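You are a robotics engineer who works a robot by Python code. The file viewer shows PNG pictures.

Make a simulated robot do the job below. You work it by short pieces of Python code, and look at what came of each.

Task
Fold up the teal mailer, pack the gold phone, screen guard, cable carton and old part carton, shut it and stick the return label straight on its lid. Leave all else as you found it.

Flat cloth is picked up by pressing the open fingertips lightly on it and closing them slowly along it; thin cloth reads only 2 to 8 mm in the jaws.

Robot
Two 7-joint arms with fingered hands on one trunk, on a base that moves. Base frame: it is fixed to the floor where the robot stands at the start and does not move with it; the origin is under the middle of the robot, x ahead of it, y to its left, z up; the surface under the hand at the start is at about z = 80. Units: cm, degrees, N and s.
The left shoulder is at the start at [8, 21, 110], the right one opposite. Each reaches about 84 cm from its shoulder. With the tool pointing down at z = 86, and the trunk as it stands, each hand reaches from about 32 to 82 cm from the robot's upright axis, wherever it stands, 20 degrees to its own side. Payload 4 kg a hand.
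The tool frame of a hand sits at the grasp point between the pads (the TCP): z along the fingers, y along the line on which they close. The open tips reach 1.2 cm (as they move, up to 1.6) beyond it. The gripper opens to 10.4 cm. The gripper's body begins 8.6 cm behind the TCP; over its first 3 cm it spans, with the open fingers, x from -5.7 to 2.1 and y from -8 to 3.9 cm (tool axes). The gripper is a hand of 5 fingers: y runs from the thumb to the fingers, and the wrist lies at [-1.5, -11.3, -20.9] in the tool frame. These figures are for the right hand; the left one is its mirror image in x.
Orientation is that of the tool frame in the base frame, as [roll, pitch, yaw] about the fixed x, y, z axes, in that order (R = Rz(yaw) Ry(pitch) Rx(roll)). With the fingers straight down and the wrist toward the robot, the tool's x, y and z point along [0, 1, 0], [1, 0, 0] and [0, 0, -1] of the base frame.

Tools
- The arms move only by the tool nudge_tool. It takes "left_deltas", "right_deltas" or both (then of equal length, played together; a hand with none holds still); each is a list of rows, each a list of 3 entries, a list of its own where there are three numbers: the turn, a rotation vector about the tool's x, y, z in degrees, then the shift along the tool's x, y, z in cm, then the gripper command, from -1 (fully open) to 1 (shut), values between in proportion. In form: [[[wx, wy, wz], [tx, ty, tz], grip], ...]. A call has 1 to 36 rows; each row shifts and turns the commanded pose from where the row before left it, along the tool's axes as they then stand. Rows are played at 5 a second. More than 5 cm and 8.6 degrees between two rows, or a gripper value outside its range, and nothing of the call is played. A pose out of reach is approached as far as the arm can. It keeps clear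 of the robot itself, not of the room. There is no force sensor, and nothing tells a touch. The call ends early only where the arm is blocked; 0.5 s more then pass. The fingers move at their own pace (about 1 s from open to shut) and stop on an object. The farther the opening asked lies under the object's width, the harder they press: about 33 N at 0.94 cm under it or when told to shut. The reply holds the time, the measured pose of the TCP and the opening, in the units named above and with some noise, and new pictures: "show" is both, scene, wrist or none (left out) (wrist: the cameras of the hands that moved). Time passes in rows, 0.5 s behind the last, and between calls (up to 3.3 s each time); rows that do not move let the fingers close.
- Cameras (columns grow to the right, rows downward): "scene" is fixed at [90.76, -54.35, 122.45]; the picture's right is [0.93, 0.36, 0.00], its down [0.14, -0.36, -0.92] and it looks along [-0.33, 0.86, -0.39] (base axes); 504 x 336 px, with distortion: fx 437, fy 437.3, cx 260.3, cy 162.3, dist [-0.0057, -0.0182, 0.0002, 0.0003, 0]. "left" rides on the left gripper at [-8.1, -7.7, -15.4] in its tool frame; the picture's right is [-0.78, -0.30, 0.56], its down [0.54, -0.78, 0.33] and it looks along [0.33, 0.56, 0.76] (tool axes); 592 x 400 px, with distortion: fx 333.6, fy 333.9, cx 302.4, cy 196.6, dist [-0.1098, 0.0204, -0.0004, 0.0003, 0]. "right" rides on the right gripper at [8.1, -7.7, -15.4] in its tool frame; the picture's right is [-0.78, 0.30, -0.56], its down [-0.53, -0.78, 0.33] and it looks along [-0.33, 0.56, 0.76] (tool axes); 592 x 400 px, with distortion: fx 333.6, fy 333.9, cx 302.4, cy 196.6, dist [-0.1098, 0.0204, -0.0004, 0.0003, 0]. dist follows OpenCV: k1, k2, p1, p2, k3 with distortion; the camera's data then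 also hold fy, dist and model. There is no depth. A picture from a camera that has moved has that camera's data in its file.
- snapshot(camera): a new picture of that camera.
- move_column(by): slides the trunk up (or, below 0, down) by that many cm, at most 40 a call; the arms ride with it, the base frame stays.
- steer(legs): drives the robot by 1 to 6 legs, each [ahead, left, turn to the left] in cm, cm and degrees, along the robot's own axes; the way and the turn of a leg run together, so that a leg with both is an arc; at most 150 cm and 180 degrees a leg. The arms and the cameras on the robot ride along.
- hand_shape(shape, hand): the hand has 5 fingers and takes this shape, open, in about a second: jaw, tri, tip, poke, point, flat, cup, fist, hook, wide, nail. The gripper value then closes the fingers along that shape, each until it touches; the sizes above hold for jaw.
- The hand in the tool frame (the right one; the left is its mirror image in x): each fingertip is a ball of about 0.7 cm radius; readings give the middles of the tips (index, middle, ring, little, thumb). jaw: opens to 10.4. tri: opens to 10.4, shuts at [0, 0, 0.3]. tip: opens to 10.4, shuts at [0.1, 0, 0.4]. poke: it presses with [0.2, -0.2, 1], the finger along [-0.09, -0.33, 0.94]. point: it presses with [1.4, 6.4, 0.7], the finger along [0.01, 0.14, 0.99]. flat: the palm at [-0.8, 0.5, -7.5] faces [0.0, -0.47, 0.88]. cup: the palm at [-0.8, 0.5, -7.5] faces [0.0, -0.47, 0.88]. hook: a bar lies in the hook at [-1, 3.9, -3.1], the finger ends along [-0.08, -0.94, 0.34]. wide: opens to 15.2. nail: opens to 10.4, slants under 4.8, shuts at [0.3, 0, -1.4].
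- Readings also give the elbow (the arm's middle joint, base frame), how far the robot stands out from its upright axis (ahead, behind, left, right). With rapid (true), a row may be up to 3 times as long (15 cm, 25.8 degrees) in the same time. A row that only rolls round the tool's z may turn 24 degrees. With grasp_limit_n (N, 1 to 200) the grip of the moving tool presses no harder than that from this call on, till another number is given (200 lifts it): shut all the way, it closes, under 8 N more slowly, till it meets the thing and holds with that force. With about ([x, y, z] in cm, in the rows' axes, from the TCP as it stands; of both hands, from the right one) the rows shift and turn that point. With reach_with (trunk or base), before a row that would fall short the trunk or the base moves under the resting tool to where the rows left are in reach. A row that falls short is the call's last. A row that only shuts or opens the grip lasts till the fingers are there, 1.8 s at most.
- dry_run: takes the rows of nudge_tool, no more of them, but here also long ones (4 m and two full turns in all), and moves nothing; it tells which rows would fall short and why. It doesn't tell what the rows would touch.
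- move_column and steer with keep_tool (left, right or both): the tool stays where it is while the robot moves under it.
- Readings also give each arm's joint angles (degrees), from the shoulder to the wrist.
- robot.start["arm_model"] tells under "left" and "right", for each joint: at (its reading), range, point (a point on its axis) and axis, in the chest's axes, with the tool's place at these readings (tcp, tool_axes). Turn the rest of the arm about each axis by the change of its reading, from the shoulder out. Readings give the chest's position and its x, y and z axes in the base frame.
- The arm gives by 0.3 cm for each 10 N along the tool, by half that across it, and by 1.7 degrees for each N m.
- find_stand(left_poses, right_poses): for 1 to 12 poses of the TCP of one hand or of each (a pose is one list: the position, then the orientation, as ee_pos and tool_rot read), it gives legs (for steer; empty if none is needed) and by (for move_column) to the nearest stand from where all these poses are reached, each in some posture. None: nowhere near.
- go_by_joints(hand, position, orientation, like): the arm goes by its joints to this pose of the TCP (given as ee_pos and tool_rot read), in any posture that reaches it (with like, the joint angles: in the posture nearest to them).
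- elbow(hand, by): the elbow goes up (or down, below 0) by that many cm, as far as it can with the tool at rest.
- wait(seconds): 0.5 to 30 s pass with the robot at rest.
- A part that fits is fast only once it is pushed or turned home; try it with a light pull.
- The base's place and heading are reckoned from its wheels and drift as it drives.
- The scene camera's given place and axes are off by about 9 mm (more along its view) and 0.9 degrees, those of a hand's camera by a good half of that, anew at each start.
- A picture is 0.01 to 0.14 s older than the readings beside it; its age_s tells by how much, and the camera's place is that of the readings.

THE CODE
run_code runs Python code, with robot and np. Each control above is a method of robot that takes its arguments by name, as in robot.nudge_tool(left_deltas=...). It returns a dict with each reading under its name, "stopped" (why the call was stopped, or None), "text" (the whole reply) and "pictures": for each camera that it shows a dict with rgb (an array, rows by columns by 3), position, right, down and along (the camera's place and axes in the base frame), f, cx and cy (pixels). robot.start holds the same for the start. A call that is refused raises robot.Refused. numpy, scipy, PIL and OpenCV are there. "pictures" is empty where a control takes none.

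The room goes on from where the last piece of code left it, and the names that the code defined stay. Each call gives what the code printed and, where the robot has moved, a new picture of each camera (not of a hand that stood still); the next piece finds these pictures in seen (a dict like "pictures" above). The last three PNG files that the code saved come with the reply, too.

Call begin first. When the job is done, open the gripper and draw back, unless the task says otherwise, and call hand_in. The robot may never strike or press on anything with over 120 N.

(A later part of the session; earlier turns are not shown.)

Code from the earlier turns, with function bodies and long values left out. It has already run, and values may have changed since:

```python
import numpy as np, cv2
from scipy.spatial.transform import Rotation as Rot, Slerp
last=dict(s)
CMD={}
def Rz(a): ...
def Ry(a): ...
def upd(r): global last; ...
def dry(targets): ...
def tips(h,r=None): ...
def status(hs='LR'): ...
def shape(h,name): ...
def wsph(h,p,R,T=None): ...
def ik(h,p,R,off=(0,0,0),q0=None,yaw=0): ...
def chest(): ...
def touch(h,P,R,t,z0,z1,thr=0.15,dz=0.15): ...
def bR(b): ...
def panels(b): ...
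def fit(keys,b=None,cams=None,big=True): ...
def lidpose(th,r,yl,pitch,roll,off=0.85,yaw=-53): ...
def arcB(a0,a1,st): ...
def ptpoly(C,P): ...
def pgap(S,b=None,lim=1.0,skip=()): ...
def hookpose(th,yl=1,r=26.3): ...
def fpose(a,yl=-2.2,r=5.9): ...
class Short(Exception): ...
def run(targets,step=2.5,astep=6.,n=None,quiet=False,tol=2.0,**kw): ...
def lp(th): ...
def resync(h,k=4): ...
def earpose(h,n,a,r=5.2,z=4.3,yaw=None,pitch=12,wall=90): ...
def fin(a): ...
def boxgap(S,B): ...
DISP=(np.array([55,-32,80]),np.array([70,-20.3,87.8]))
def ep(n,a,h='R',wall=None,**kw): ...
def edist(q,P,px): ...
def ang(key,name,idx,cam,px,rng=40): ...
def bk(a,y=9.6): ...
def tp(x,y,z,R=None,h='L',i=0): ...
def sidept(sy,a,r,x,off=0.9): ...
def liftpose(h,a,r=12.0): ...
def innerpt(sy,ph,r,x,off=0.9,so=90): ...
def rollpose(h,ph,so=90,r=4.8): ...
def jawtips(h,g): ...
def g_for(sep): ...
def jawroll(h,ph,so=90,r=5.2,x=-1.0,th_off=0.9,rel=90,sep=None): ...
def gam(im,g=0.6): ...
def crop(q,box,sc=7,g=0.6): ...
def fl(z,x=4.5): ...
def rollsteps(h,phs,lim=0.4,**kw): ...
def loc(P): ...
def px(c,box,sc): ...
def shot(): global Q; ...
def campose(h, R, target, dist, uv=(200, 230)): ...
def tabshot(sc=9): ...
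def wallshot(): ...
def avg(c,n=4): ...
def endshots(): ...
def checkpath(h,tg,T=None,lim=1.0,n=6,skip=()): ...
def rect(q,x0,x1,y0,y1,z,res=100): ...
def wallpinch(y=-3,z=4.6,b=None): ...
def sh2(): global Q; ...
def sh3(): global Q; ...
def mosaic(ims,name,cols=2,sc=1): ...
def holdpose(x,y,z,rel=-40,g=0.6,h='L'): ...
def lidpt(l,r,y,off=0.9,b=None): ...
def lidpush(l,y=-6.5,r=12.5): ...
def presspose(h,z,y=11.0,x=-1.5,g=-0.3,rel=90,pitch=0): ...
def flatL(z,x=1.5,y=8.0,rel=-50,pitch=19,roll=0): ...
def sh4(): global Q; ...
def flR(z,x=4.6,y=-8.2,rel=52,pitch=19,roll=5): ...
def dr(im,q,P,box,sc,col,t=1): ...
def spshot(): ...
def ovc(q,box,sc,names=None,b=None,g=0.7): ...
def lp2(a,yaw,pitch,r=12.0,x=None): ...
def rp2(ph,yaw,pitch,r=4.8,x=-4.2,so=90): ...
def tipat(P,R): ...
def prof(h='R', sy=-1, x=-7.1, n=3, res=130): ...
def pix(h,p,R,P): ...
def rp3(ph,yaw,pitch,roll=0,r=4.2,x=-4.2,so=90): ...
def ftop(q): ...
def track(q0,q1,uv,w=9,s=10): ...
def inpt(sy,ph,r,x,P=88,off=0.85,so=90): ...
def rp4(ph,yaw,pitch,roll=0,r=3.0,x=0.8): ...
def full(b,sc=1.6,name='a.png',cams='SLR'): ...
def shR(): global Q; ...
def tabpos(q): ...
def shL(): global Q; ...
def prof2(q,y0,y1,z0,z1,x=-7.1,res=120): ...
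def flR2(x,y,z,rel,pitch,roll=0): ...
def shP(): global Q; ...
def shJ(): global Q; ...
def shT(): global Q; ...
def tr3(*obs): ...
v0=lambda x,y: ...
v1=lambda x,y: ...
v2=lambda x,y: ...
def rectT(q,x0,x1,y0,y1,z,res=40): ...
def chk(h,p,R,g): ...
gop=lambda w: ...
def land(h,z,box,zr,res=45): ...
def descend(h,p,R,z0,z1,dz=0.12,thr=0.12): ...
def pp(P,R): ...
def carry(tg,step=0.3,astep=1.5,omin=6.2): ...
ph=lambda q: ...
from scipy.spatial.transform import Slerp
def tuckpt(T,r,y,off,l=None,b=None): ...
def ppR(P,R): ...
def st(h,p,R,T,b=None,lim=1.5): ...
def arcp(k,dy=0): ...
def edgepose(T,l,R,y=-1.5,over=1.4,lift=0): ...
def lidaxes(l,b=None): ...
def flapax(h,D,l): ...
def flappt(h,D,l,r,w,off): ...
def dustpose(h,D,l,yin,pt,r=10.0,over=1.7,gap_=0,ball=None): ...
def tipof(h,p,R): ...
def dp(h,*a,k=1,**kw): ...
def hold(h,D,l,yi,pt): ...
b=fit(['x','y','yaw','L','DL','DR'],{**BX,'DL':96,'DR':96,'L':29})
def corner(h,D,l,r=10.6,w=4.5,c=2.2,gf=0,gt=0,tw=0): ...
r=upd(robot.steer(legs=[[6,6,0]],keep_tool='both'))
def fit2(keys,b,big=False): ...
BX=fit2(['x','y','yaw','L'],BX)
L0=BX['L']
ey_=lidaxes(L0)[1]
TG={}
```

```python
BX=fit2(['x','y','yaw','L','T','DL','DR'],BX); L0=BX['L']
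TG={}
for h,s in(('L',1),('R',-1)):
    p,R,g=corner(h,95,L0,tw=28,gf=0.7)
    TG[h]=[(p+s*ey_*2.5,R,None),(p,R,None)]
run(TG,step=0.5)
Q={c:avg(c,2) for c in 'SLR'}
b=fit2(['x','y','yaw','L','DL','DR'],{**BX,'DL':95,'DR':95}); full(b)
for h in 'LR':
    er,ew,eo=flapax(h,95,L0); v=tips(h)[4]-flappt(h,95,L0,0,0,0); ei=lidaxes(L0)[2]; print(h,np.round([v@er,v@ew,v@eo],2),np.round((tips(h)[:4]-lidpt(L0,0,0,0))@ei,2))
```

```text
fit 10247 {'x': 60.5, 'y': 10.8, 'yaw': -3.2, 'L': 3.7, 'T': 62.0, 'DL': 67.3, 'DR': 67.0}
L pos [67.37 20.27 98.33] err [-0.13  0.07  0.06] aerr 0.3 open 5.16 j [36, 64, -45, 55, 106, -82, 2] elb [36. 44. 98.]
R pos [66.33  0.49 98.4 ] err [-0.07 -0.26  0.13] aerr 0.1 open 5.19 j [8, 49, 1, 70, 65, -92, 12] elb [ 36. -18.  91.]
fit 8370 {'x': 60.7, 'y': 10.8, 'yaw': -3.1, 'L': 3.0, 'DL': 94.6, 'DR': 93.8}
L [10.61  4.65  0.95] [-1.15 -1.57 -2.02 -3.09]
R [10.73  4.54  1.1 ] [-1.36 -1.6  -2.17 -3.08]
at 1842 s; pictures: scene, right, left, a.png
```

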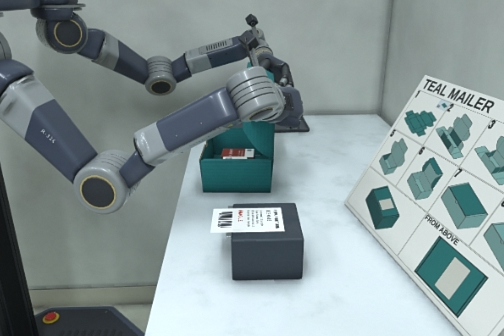

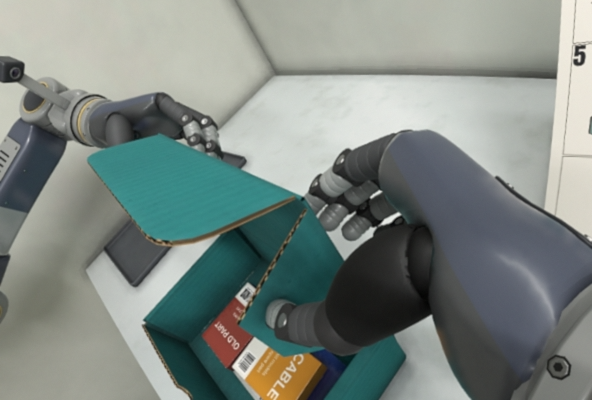

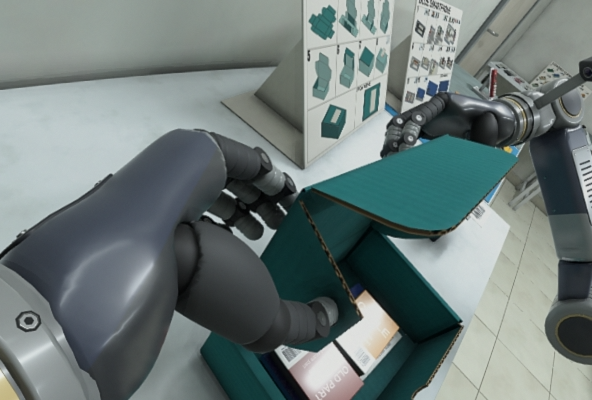

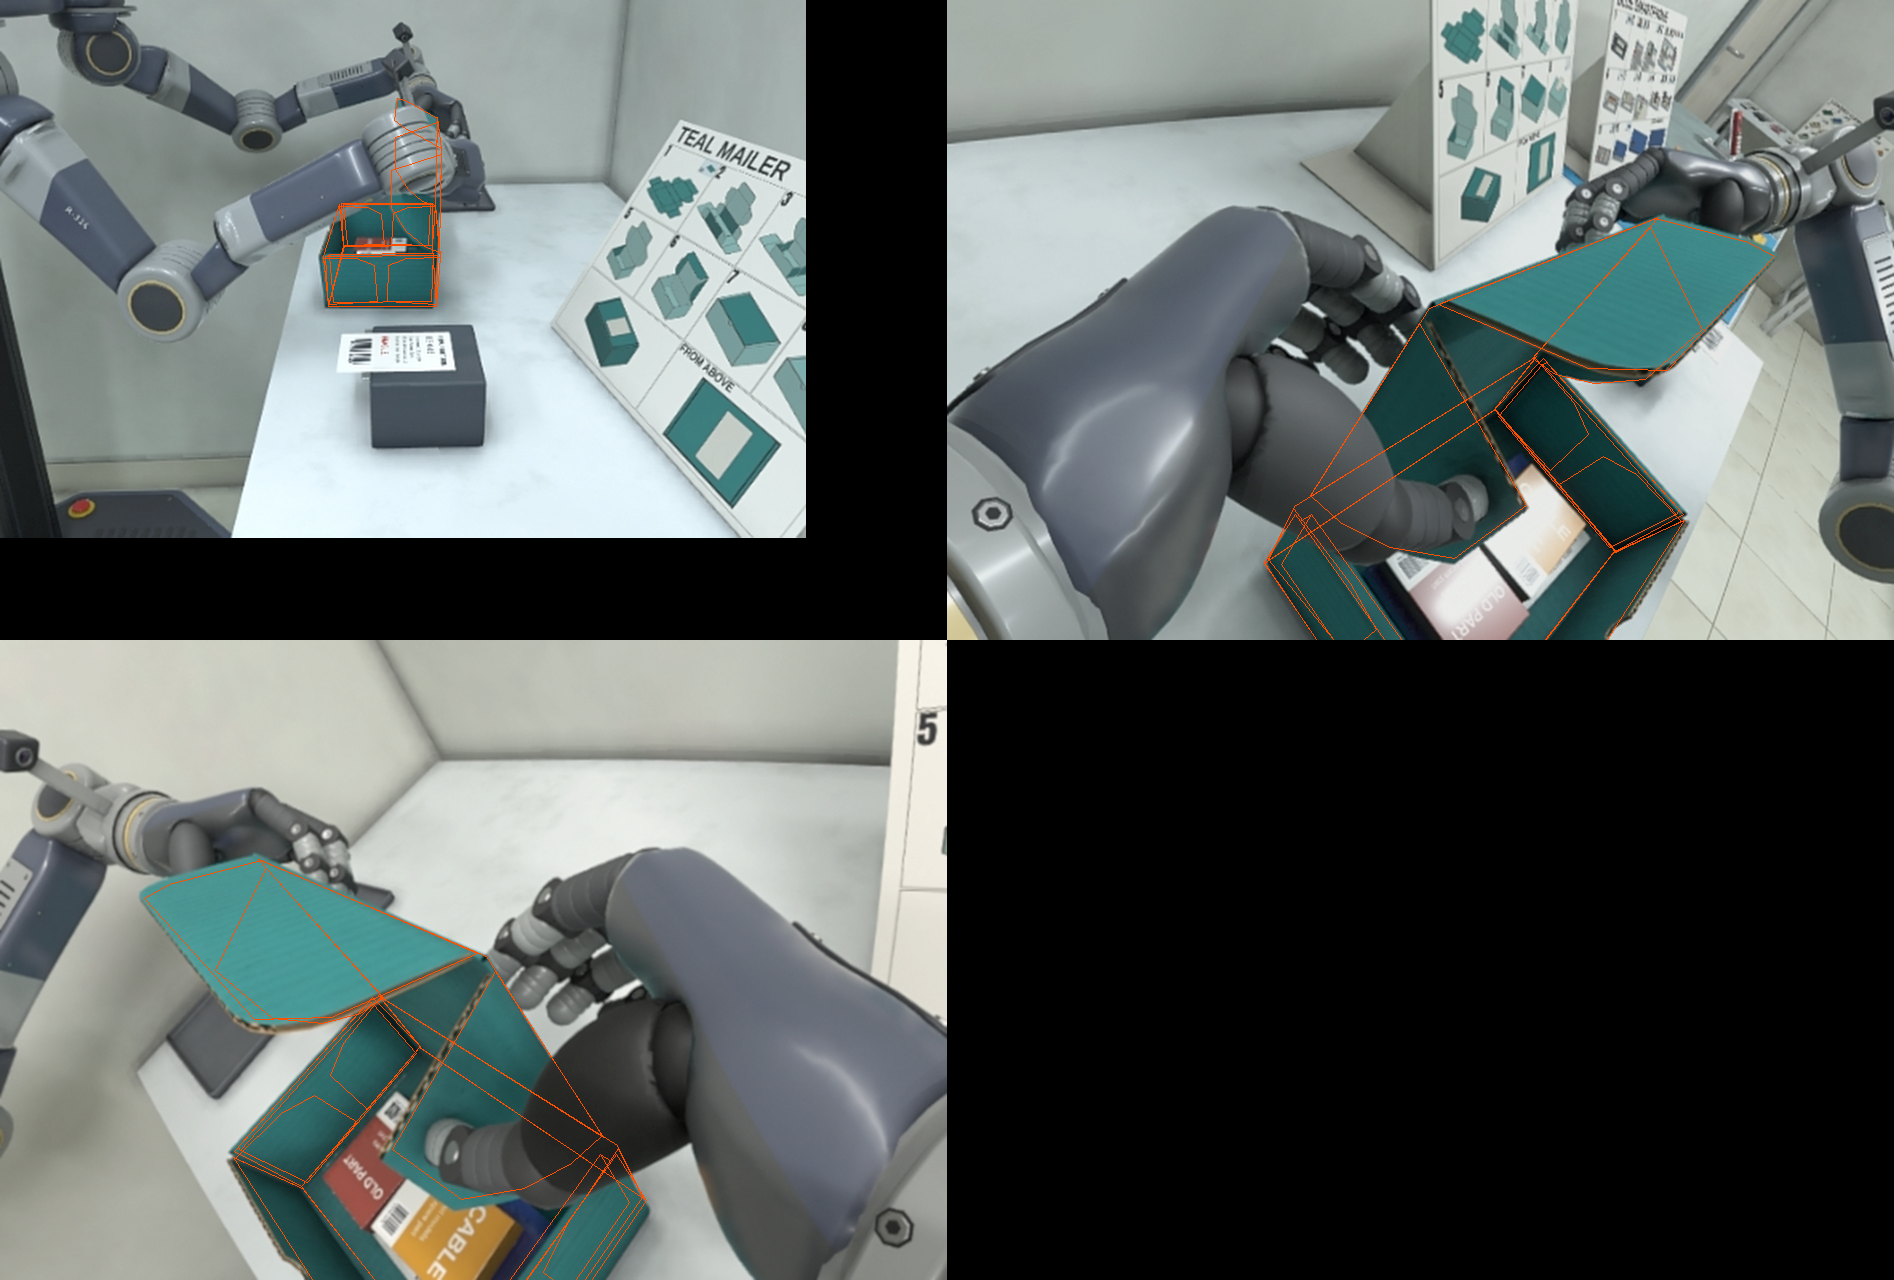

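```python
def swing(hs,dl,b=None,n=None,extra=None):
    b=b or BX; H0=lidpt(0,0,0,0,b); ax=-(Rz(b['yaw'])@np.array([0,1.,0])); n=n or max(1,int(abs(dl)/5)); T={}
    for h in hs:
        p,R=CMD[h]; T[h]=[]
        for k in range(1,n+1):
            D=Rot.from_rotvec(ax*np.radians(dl*k/n)).as_matrix(); e=(extra or {}).get(h,np.zeros(3))
            T[h].append((H0+D@(p-H0)+e*k/n,D@R,None))
    return T
BX={**b,'x':60.55,'L':3.5}
T_=swing('LR',25,extra={'L':-ey_*0.1,'R':ey_*0.15}); print(np.round(T_['L'][-1][0],1))
run(T_,step=0.5,astep=2)
Q={c:avg(c,2) for c in 'SLR'}
b=fit(['x','y','yaw','L','DL','DR'],{**BX,'L':26}); full(b)
```

```text
[63.1 20.3 96.6]
L pos [63.14 20.35 96.64] err [0.04 0.01 0.01] aerr 0.5 open 5.23 j [46, 49, -43, 76, 102, -75, -16] elb [30. 43. 91.]
R pos [62.03  1.08 96.66] err [ 0.01 -0.05  0.04] aerr 0.1 open 5.23 j [7, 33, 3, 89, 69, -83, -8] elb [ 30. -17.  86.]
fit 14480 {'x': 60.4, 'y': 10.7, 'yaw': -3.9, 'L': 24.3, 'DL': 105.3, 'DR': 93.8}
at 1846 s; pictures: scene, right, left, a.png
```

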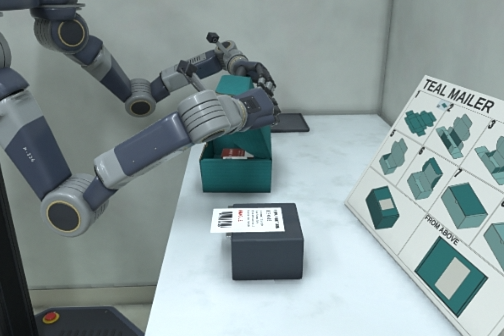

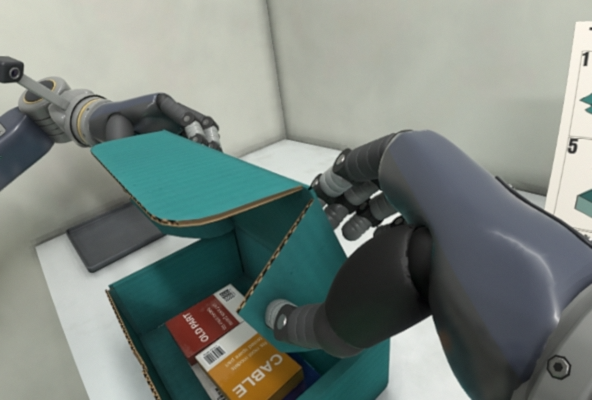

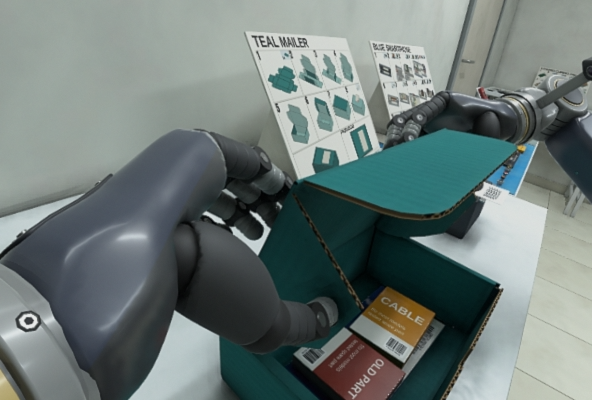

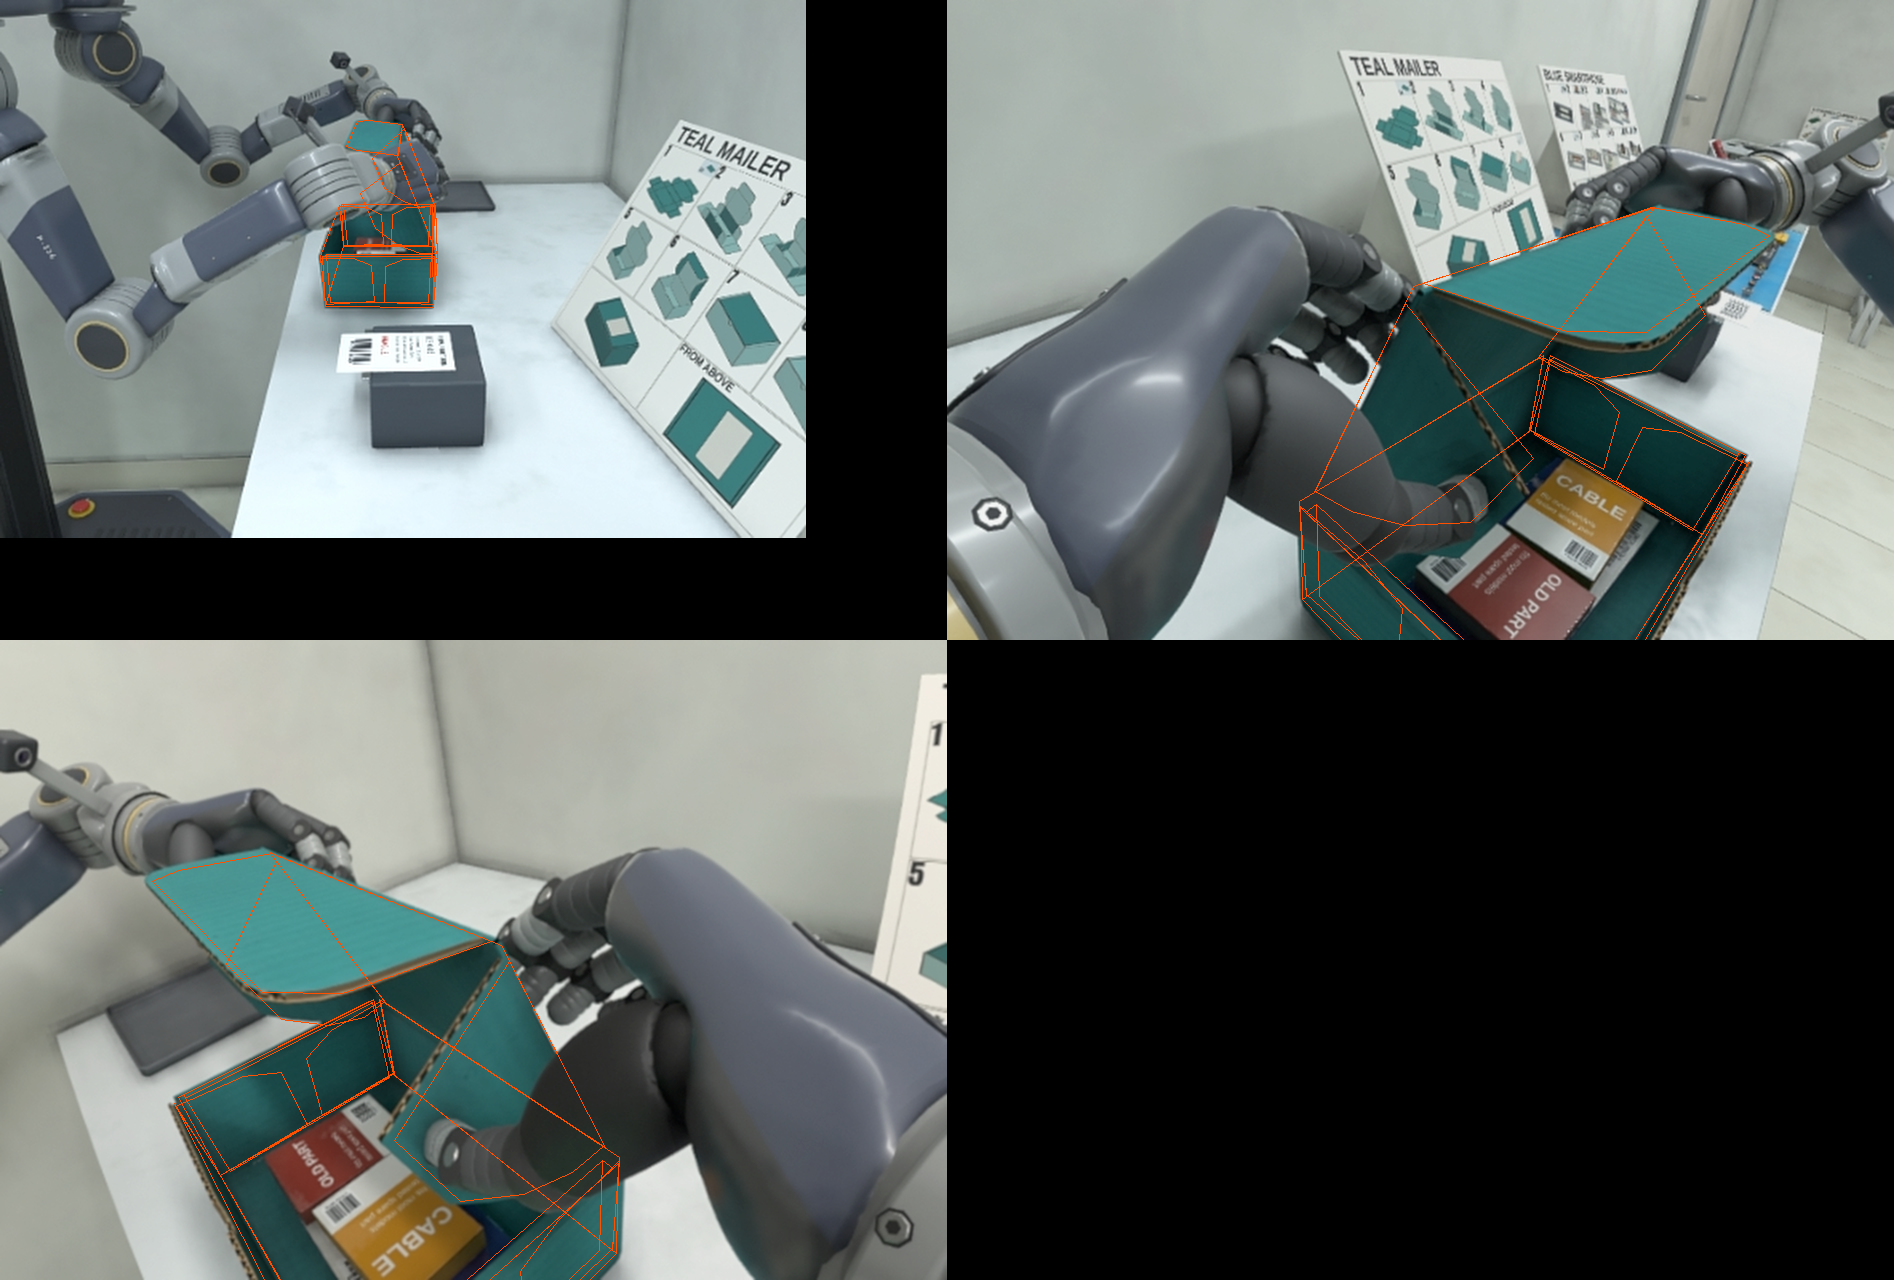

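```python
print(BX)
print(b)
status()
Q={c:avg(c,2) for c in 'SLR'}
mosaic([Q['S']['rgb'],Q['L']['rgb'],Q['R']['rgb']],'now.png',2,1.5)
```

```text
{'x': 60.55, 'y': 10.837858944616432, 'yaw': -3.1108148306184407, 'F': 87, 'B': 86.5, 'L': 3.5, 'T': 61.95957418003841, 'DL': 94.64896685955829, 'DR': 93.80377977639075, 'FL': 94, 'FR': 92, 'BL': 94, 'BR': 90, 'SL': 90, 'SR': 90, 'PL': 80, 'PR': 83, 'IL': 100, 'IR': 97, 'z': 0, 'tilt': 0, 'roll': 0}
{'x': 60.439461345616415, 'y': 10.671526405144018, 'yaw': -3.934876149463208, 'F': 87, 'B': 86.5, 'L': 24.333614904257804, 'T': 61.95957418003841, 'DL': 105.33898598612699, 'DR': 93.76093420721404, 'FL': 94, 'FR': 92, 'BL': 94, 'BR': 90, 'SL': 90, 'SR': 90, 'PL': 80, 'PR': 83, 'IL': 100, 'IR': 97, 'z': 0, 'tilt': 0, 'roll': 0}
L pos [63.14 20.35 96.64] err [0.04 0.01 0.01] aerr 0.5 open 5.23 j [46, 49, -43, 76, 102, -75, -16] elb [30. 43. 91.]
R pos [62.03  1.08 96.66] err [ 0.01 -0.05  0.04] aerr 0.1 open 5.23 j [7, 33, 3, 89, 69, -83, -8] elb [ 30. -17.  86.]
at 1846 s; pictures: now.png
```

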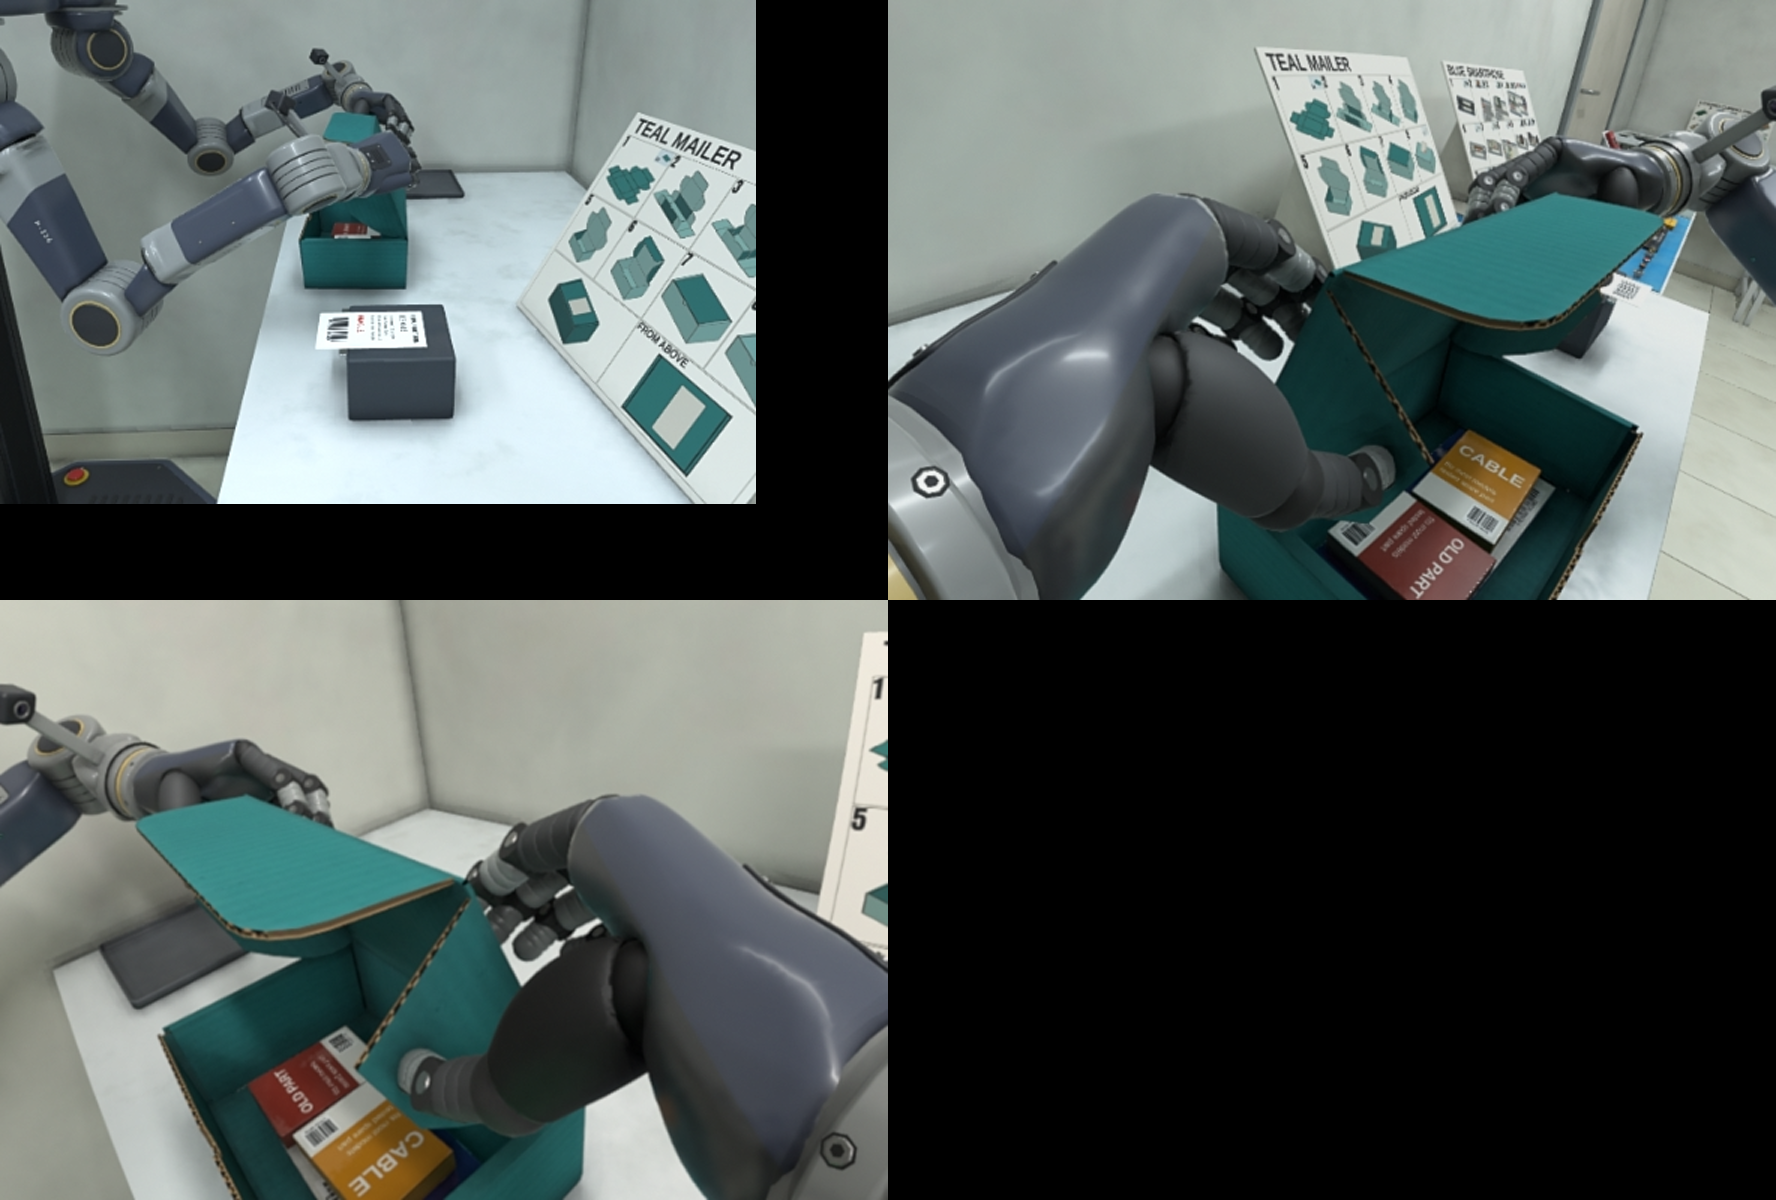

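```python
run(swing('LR',12),step=0.5,astep=2)
Q={c:avg(c,2) for c in 'SLR'}
b.update(L=37,DL=95,DR=94)
b=fit(['x','y','yaw','L','T'],b)
full(b,1.5)
```

```text
L pos [61.29 20.43 95.28] err [-0.05 -0.    0.07] aerr 0.3 open 5.12 j [49, 41, -43, 81, 103, -74, -29] elb [27. 42. 88.]
R pos [60.4   1.21 95.41] err [ 0.13 -0.02  0.22] aerr 0.2 open 5.19 j [7, 25, 4, 94, 73, -78, -22] elb [ 26. -16.  84.]
fit 15965 {'x': 60.4, 'y': 10.7, 'yaw': -3.9, 'L': 35.5, 'T': 60.9}
at 1847 s; pictures: scene, right, left, a.png
```

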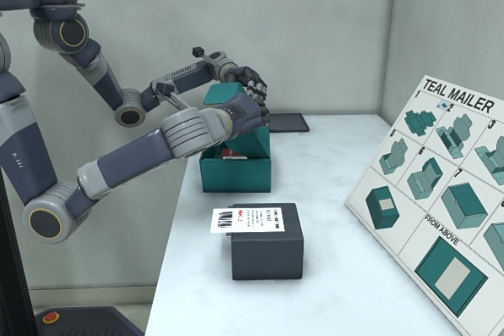

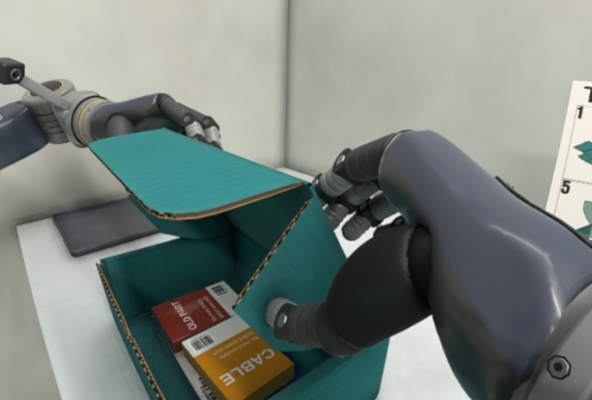

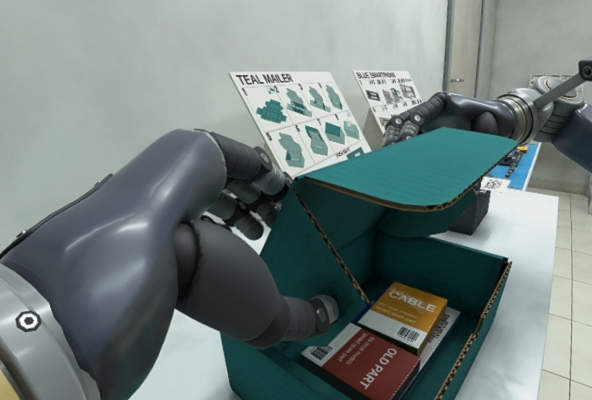

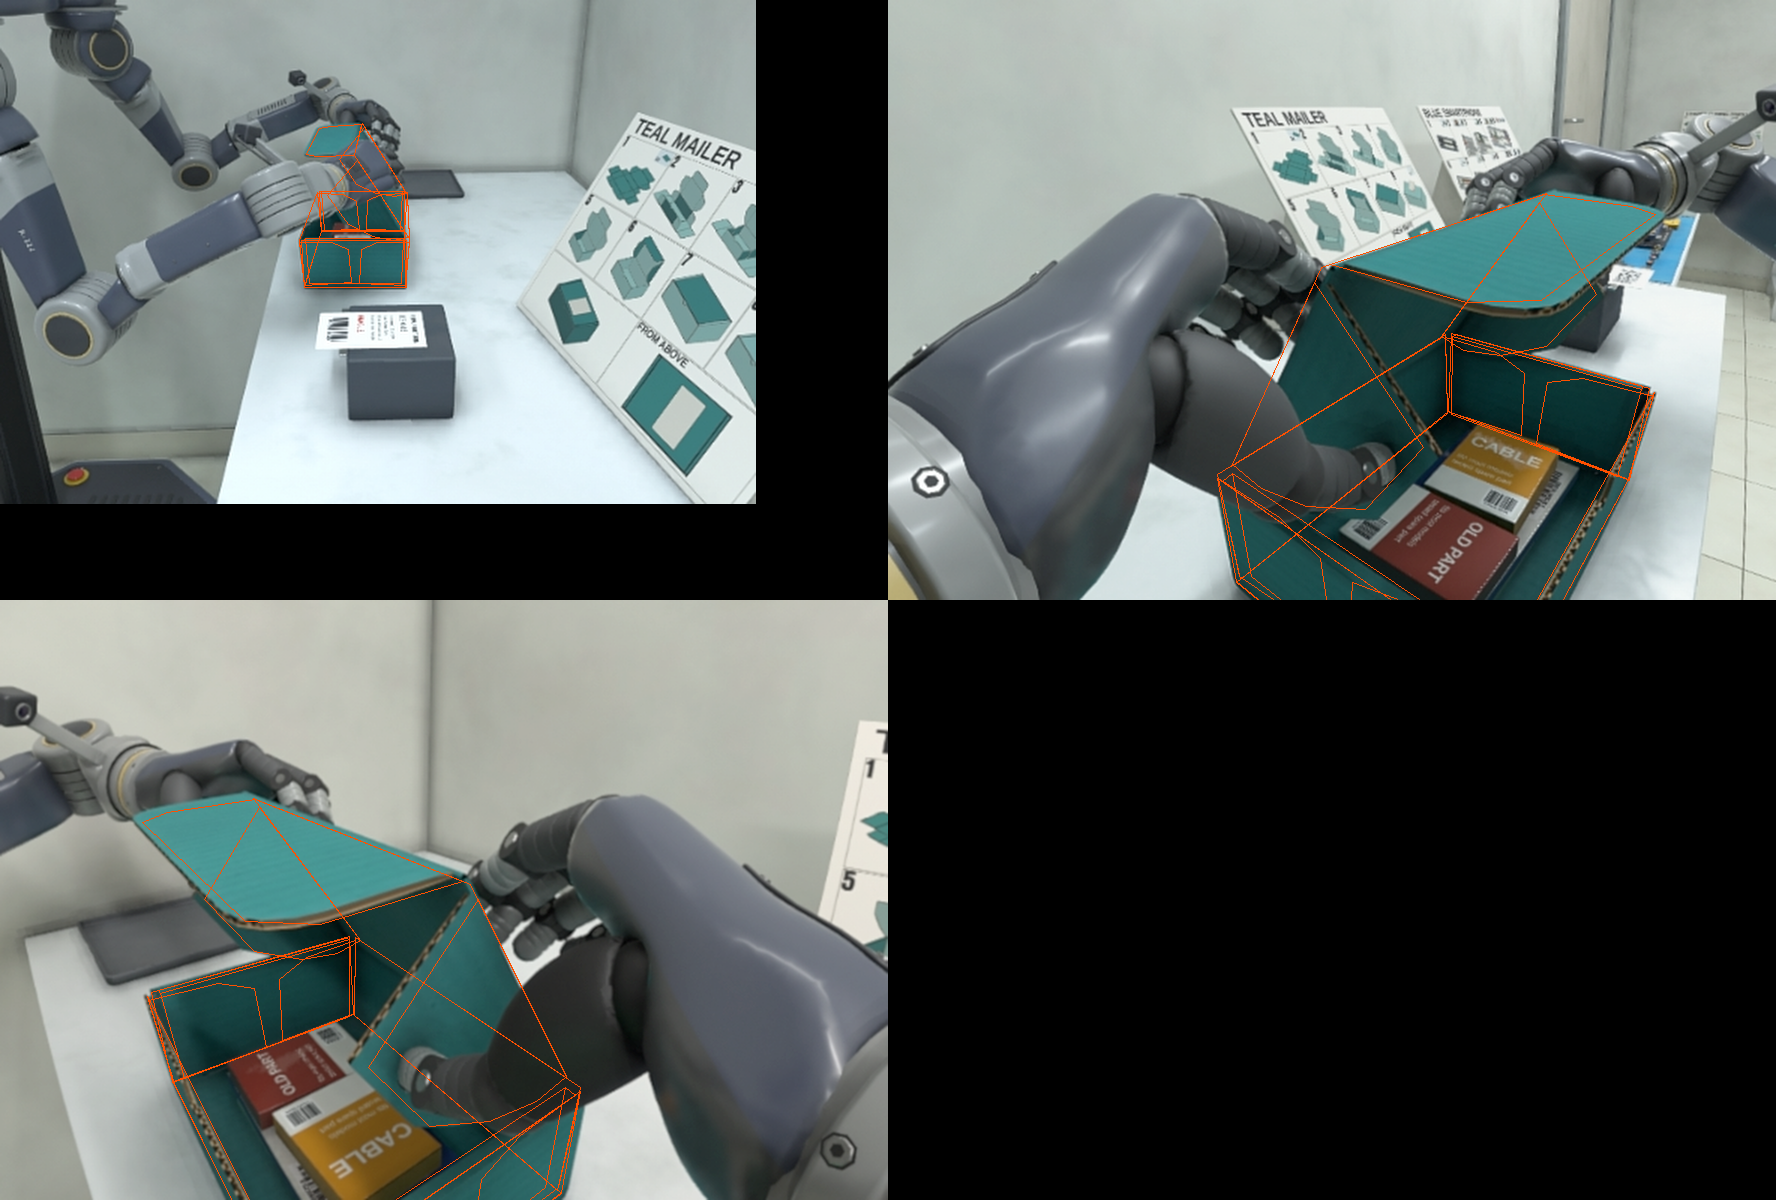

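```python
run(swing('LR',12),step=0.5,astep=2)
Q={c:avg(c,2) for c in 'SLR'}
b.update(L=47.5,DL=99,DR=99)
b=fit(['x','y','yaw','L','T'],b)
full(b,1.5)
```

```text
L pos [60.   20.57 93.44] err [ 0.08  0.06 -0.01] aerr 0.3 open 5.12 j [51, 33, -41, 84, 104, -74, -44] elb [24. 39. 86.]
R pos [58.88  1.08 93.58] err [ 0.03 -0.23  0.16] aerr 0.4 open 5.24 j [6, 18, 5, 96, 79, -74, -39] elb [ 22. -16.  83.]
fit 14042 {'x': 60.4, 'y': 10.7, 'yaw': -3.9, 'L': 47.4, 'T': 62.6}
at 1849 s; pictures: scene, right, left, a.png
```

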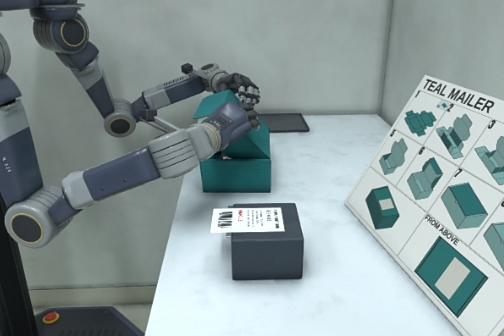

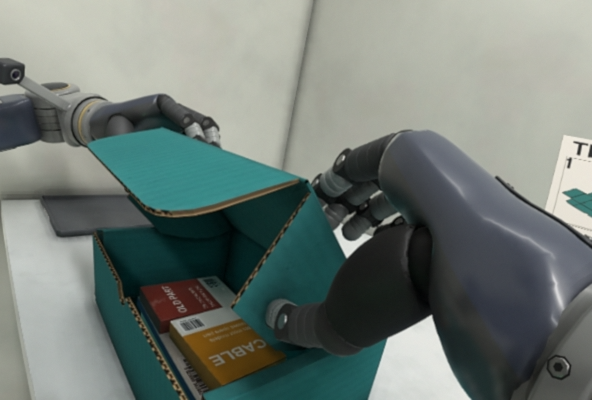

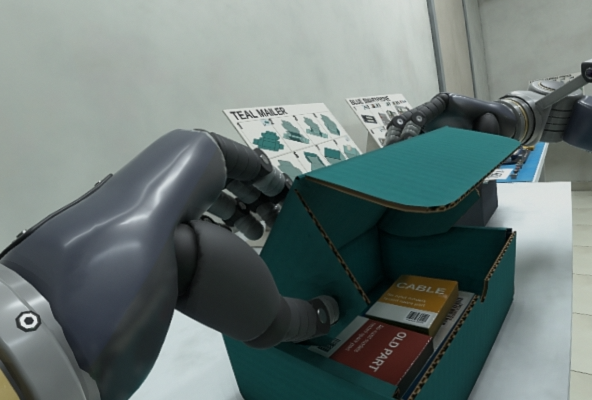

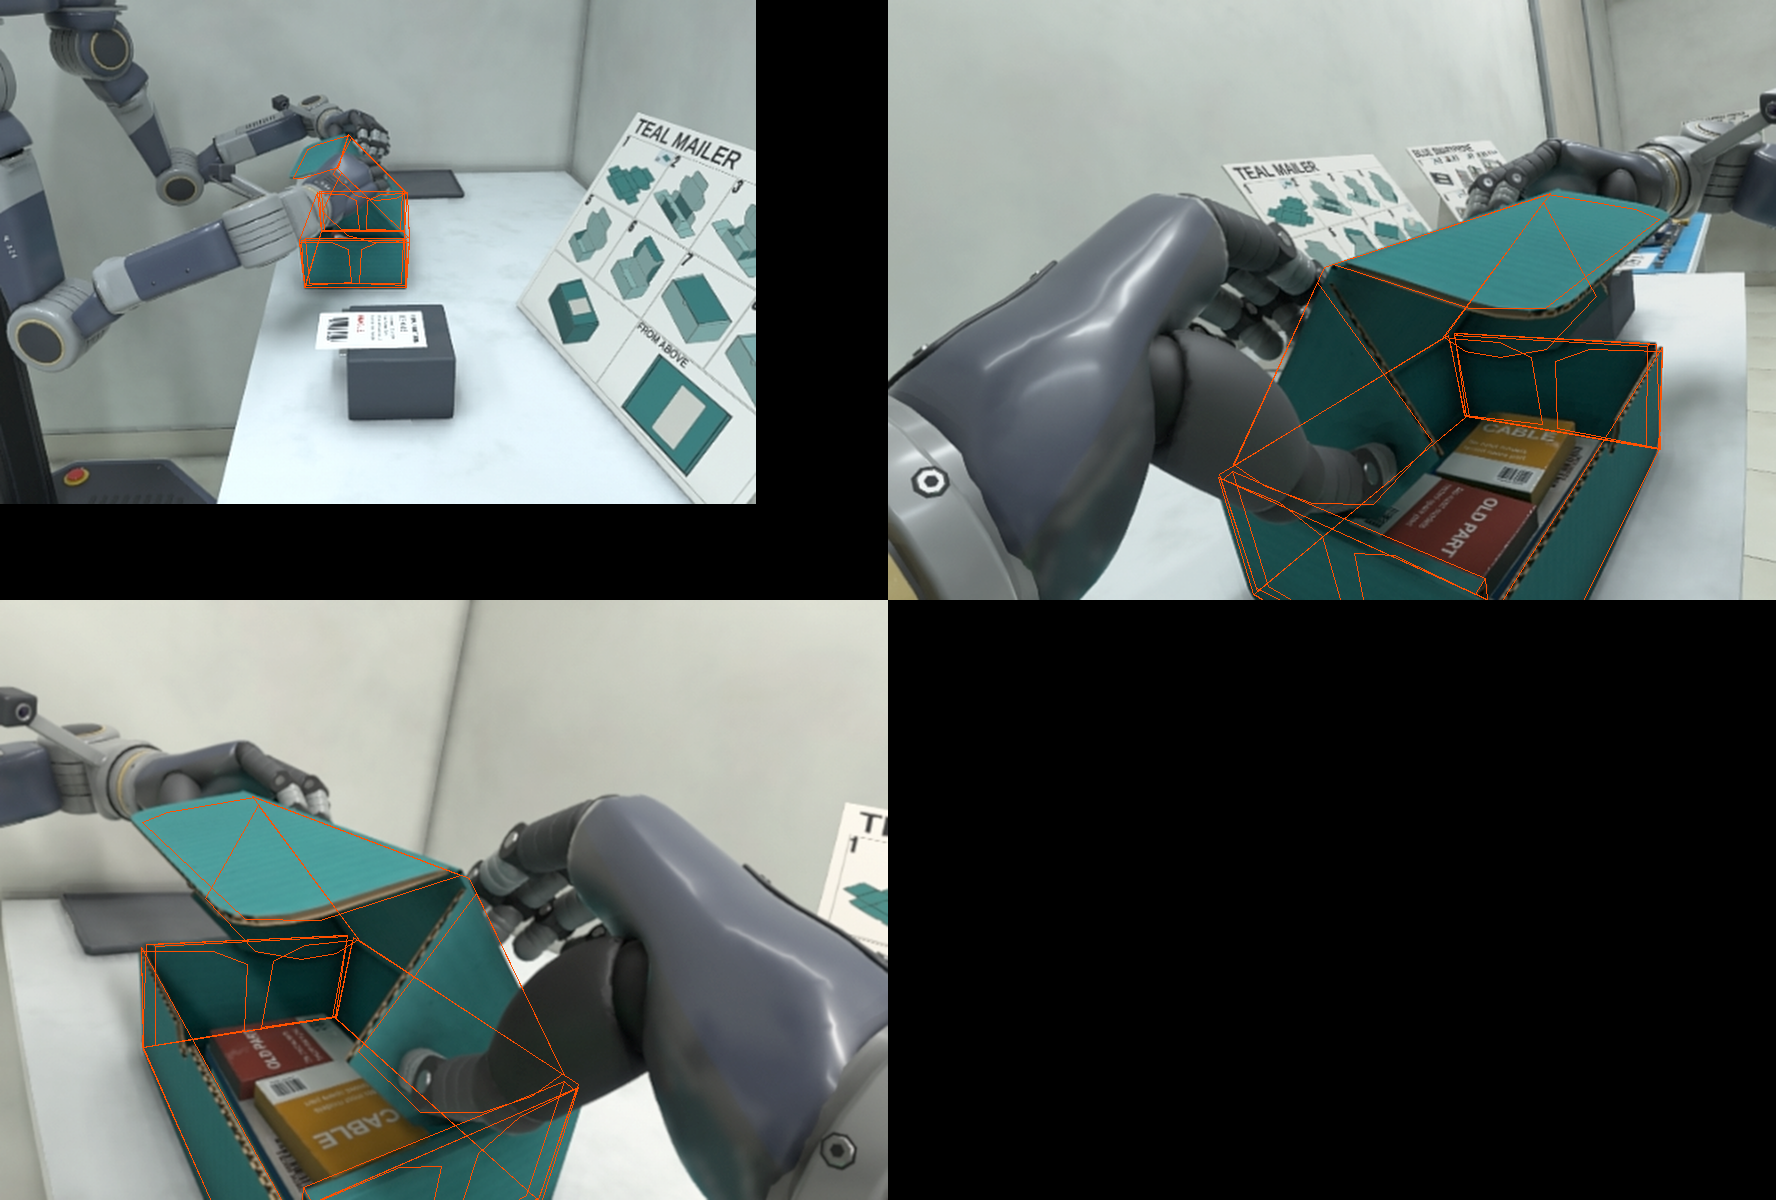

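```python
run(swing('LR',7),step=0.4,astep=1.5)
Q={c:avg(c,2) for c in 'SLR'}
b.update(L=54.5,DL=100,DR=102)
b=fit(['x','y','yaw','L','T'],b)
for h in 'LR': print(h,np.round(tips(h),2))
full(b,1.5)
mosaic([gam(Q['L']['rgb'],0.6),gam(Q['R']['rgb'],0.6)],'b.png',2,1.6)
```

```text
L pos [59.34 20.58 92.42] err [0.07 0.03 0.12] aerr 0.2 open 5.18 j [51, 30, -39, 84, 105, -76, -54] elb [23. 38. 85.]
R pos [58.33  1.22 92.46] err [ 0.13 -0.12  0.19] aerr 0.4 open 5.19 j [6, 14, 6, 96, 84, -73, -50] elb [ 21. -16.  83.]
fit 10509 {'x': 60.4, 'y': 10.8, 'yaw': -4.2, 'L': 53.8, 'T': 61.6}
L [[60.45 18.56 94.96]
 [61.94 19.24 94.34]
 [63.3  20.19 94.  ]
 [64.58 21.61 94.49]
 [57.71 21.78 89.76]]
R [[59.68  3.   95.  ]
 [61.02  2.23 94.36]
 [62.28  1.18 94.16]
 [63.39 -0.52 94.45]
 [56.62  0.28 89.72]]
at 1850 s; pictures: scene, right, left, a.png, b.png
```

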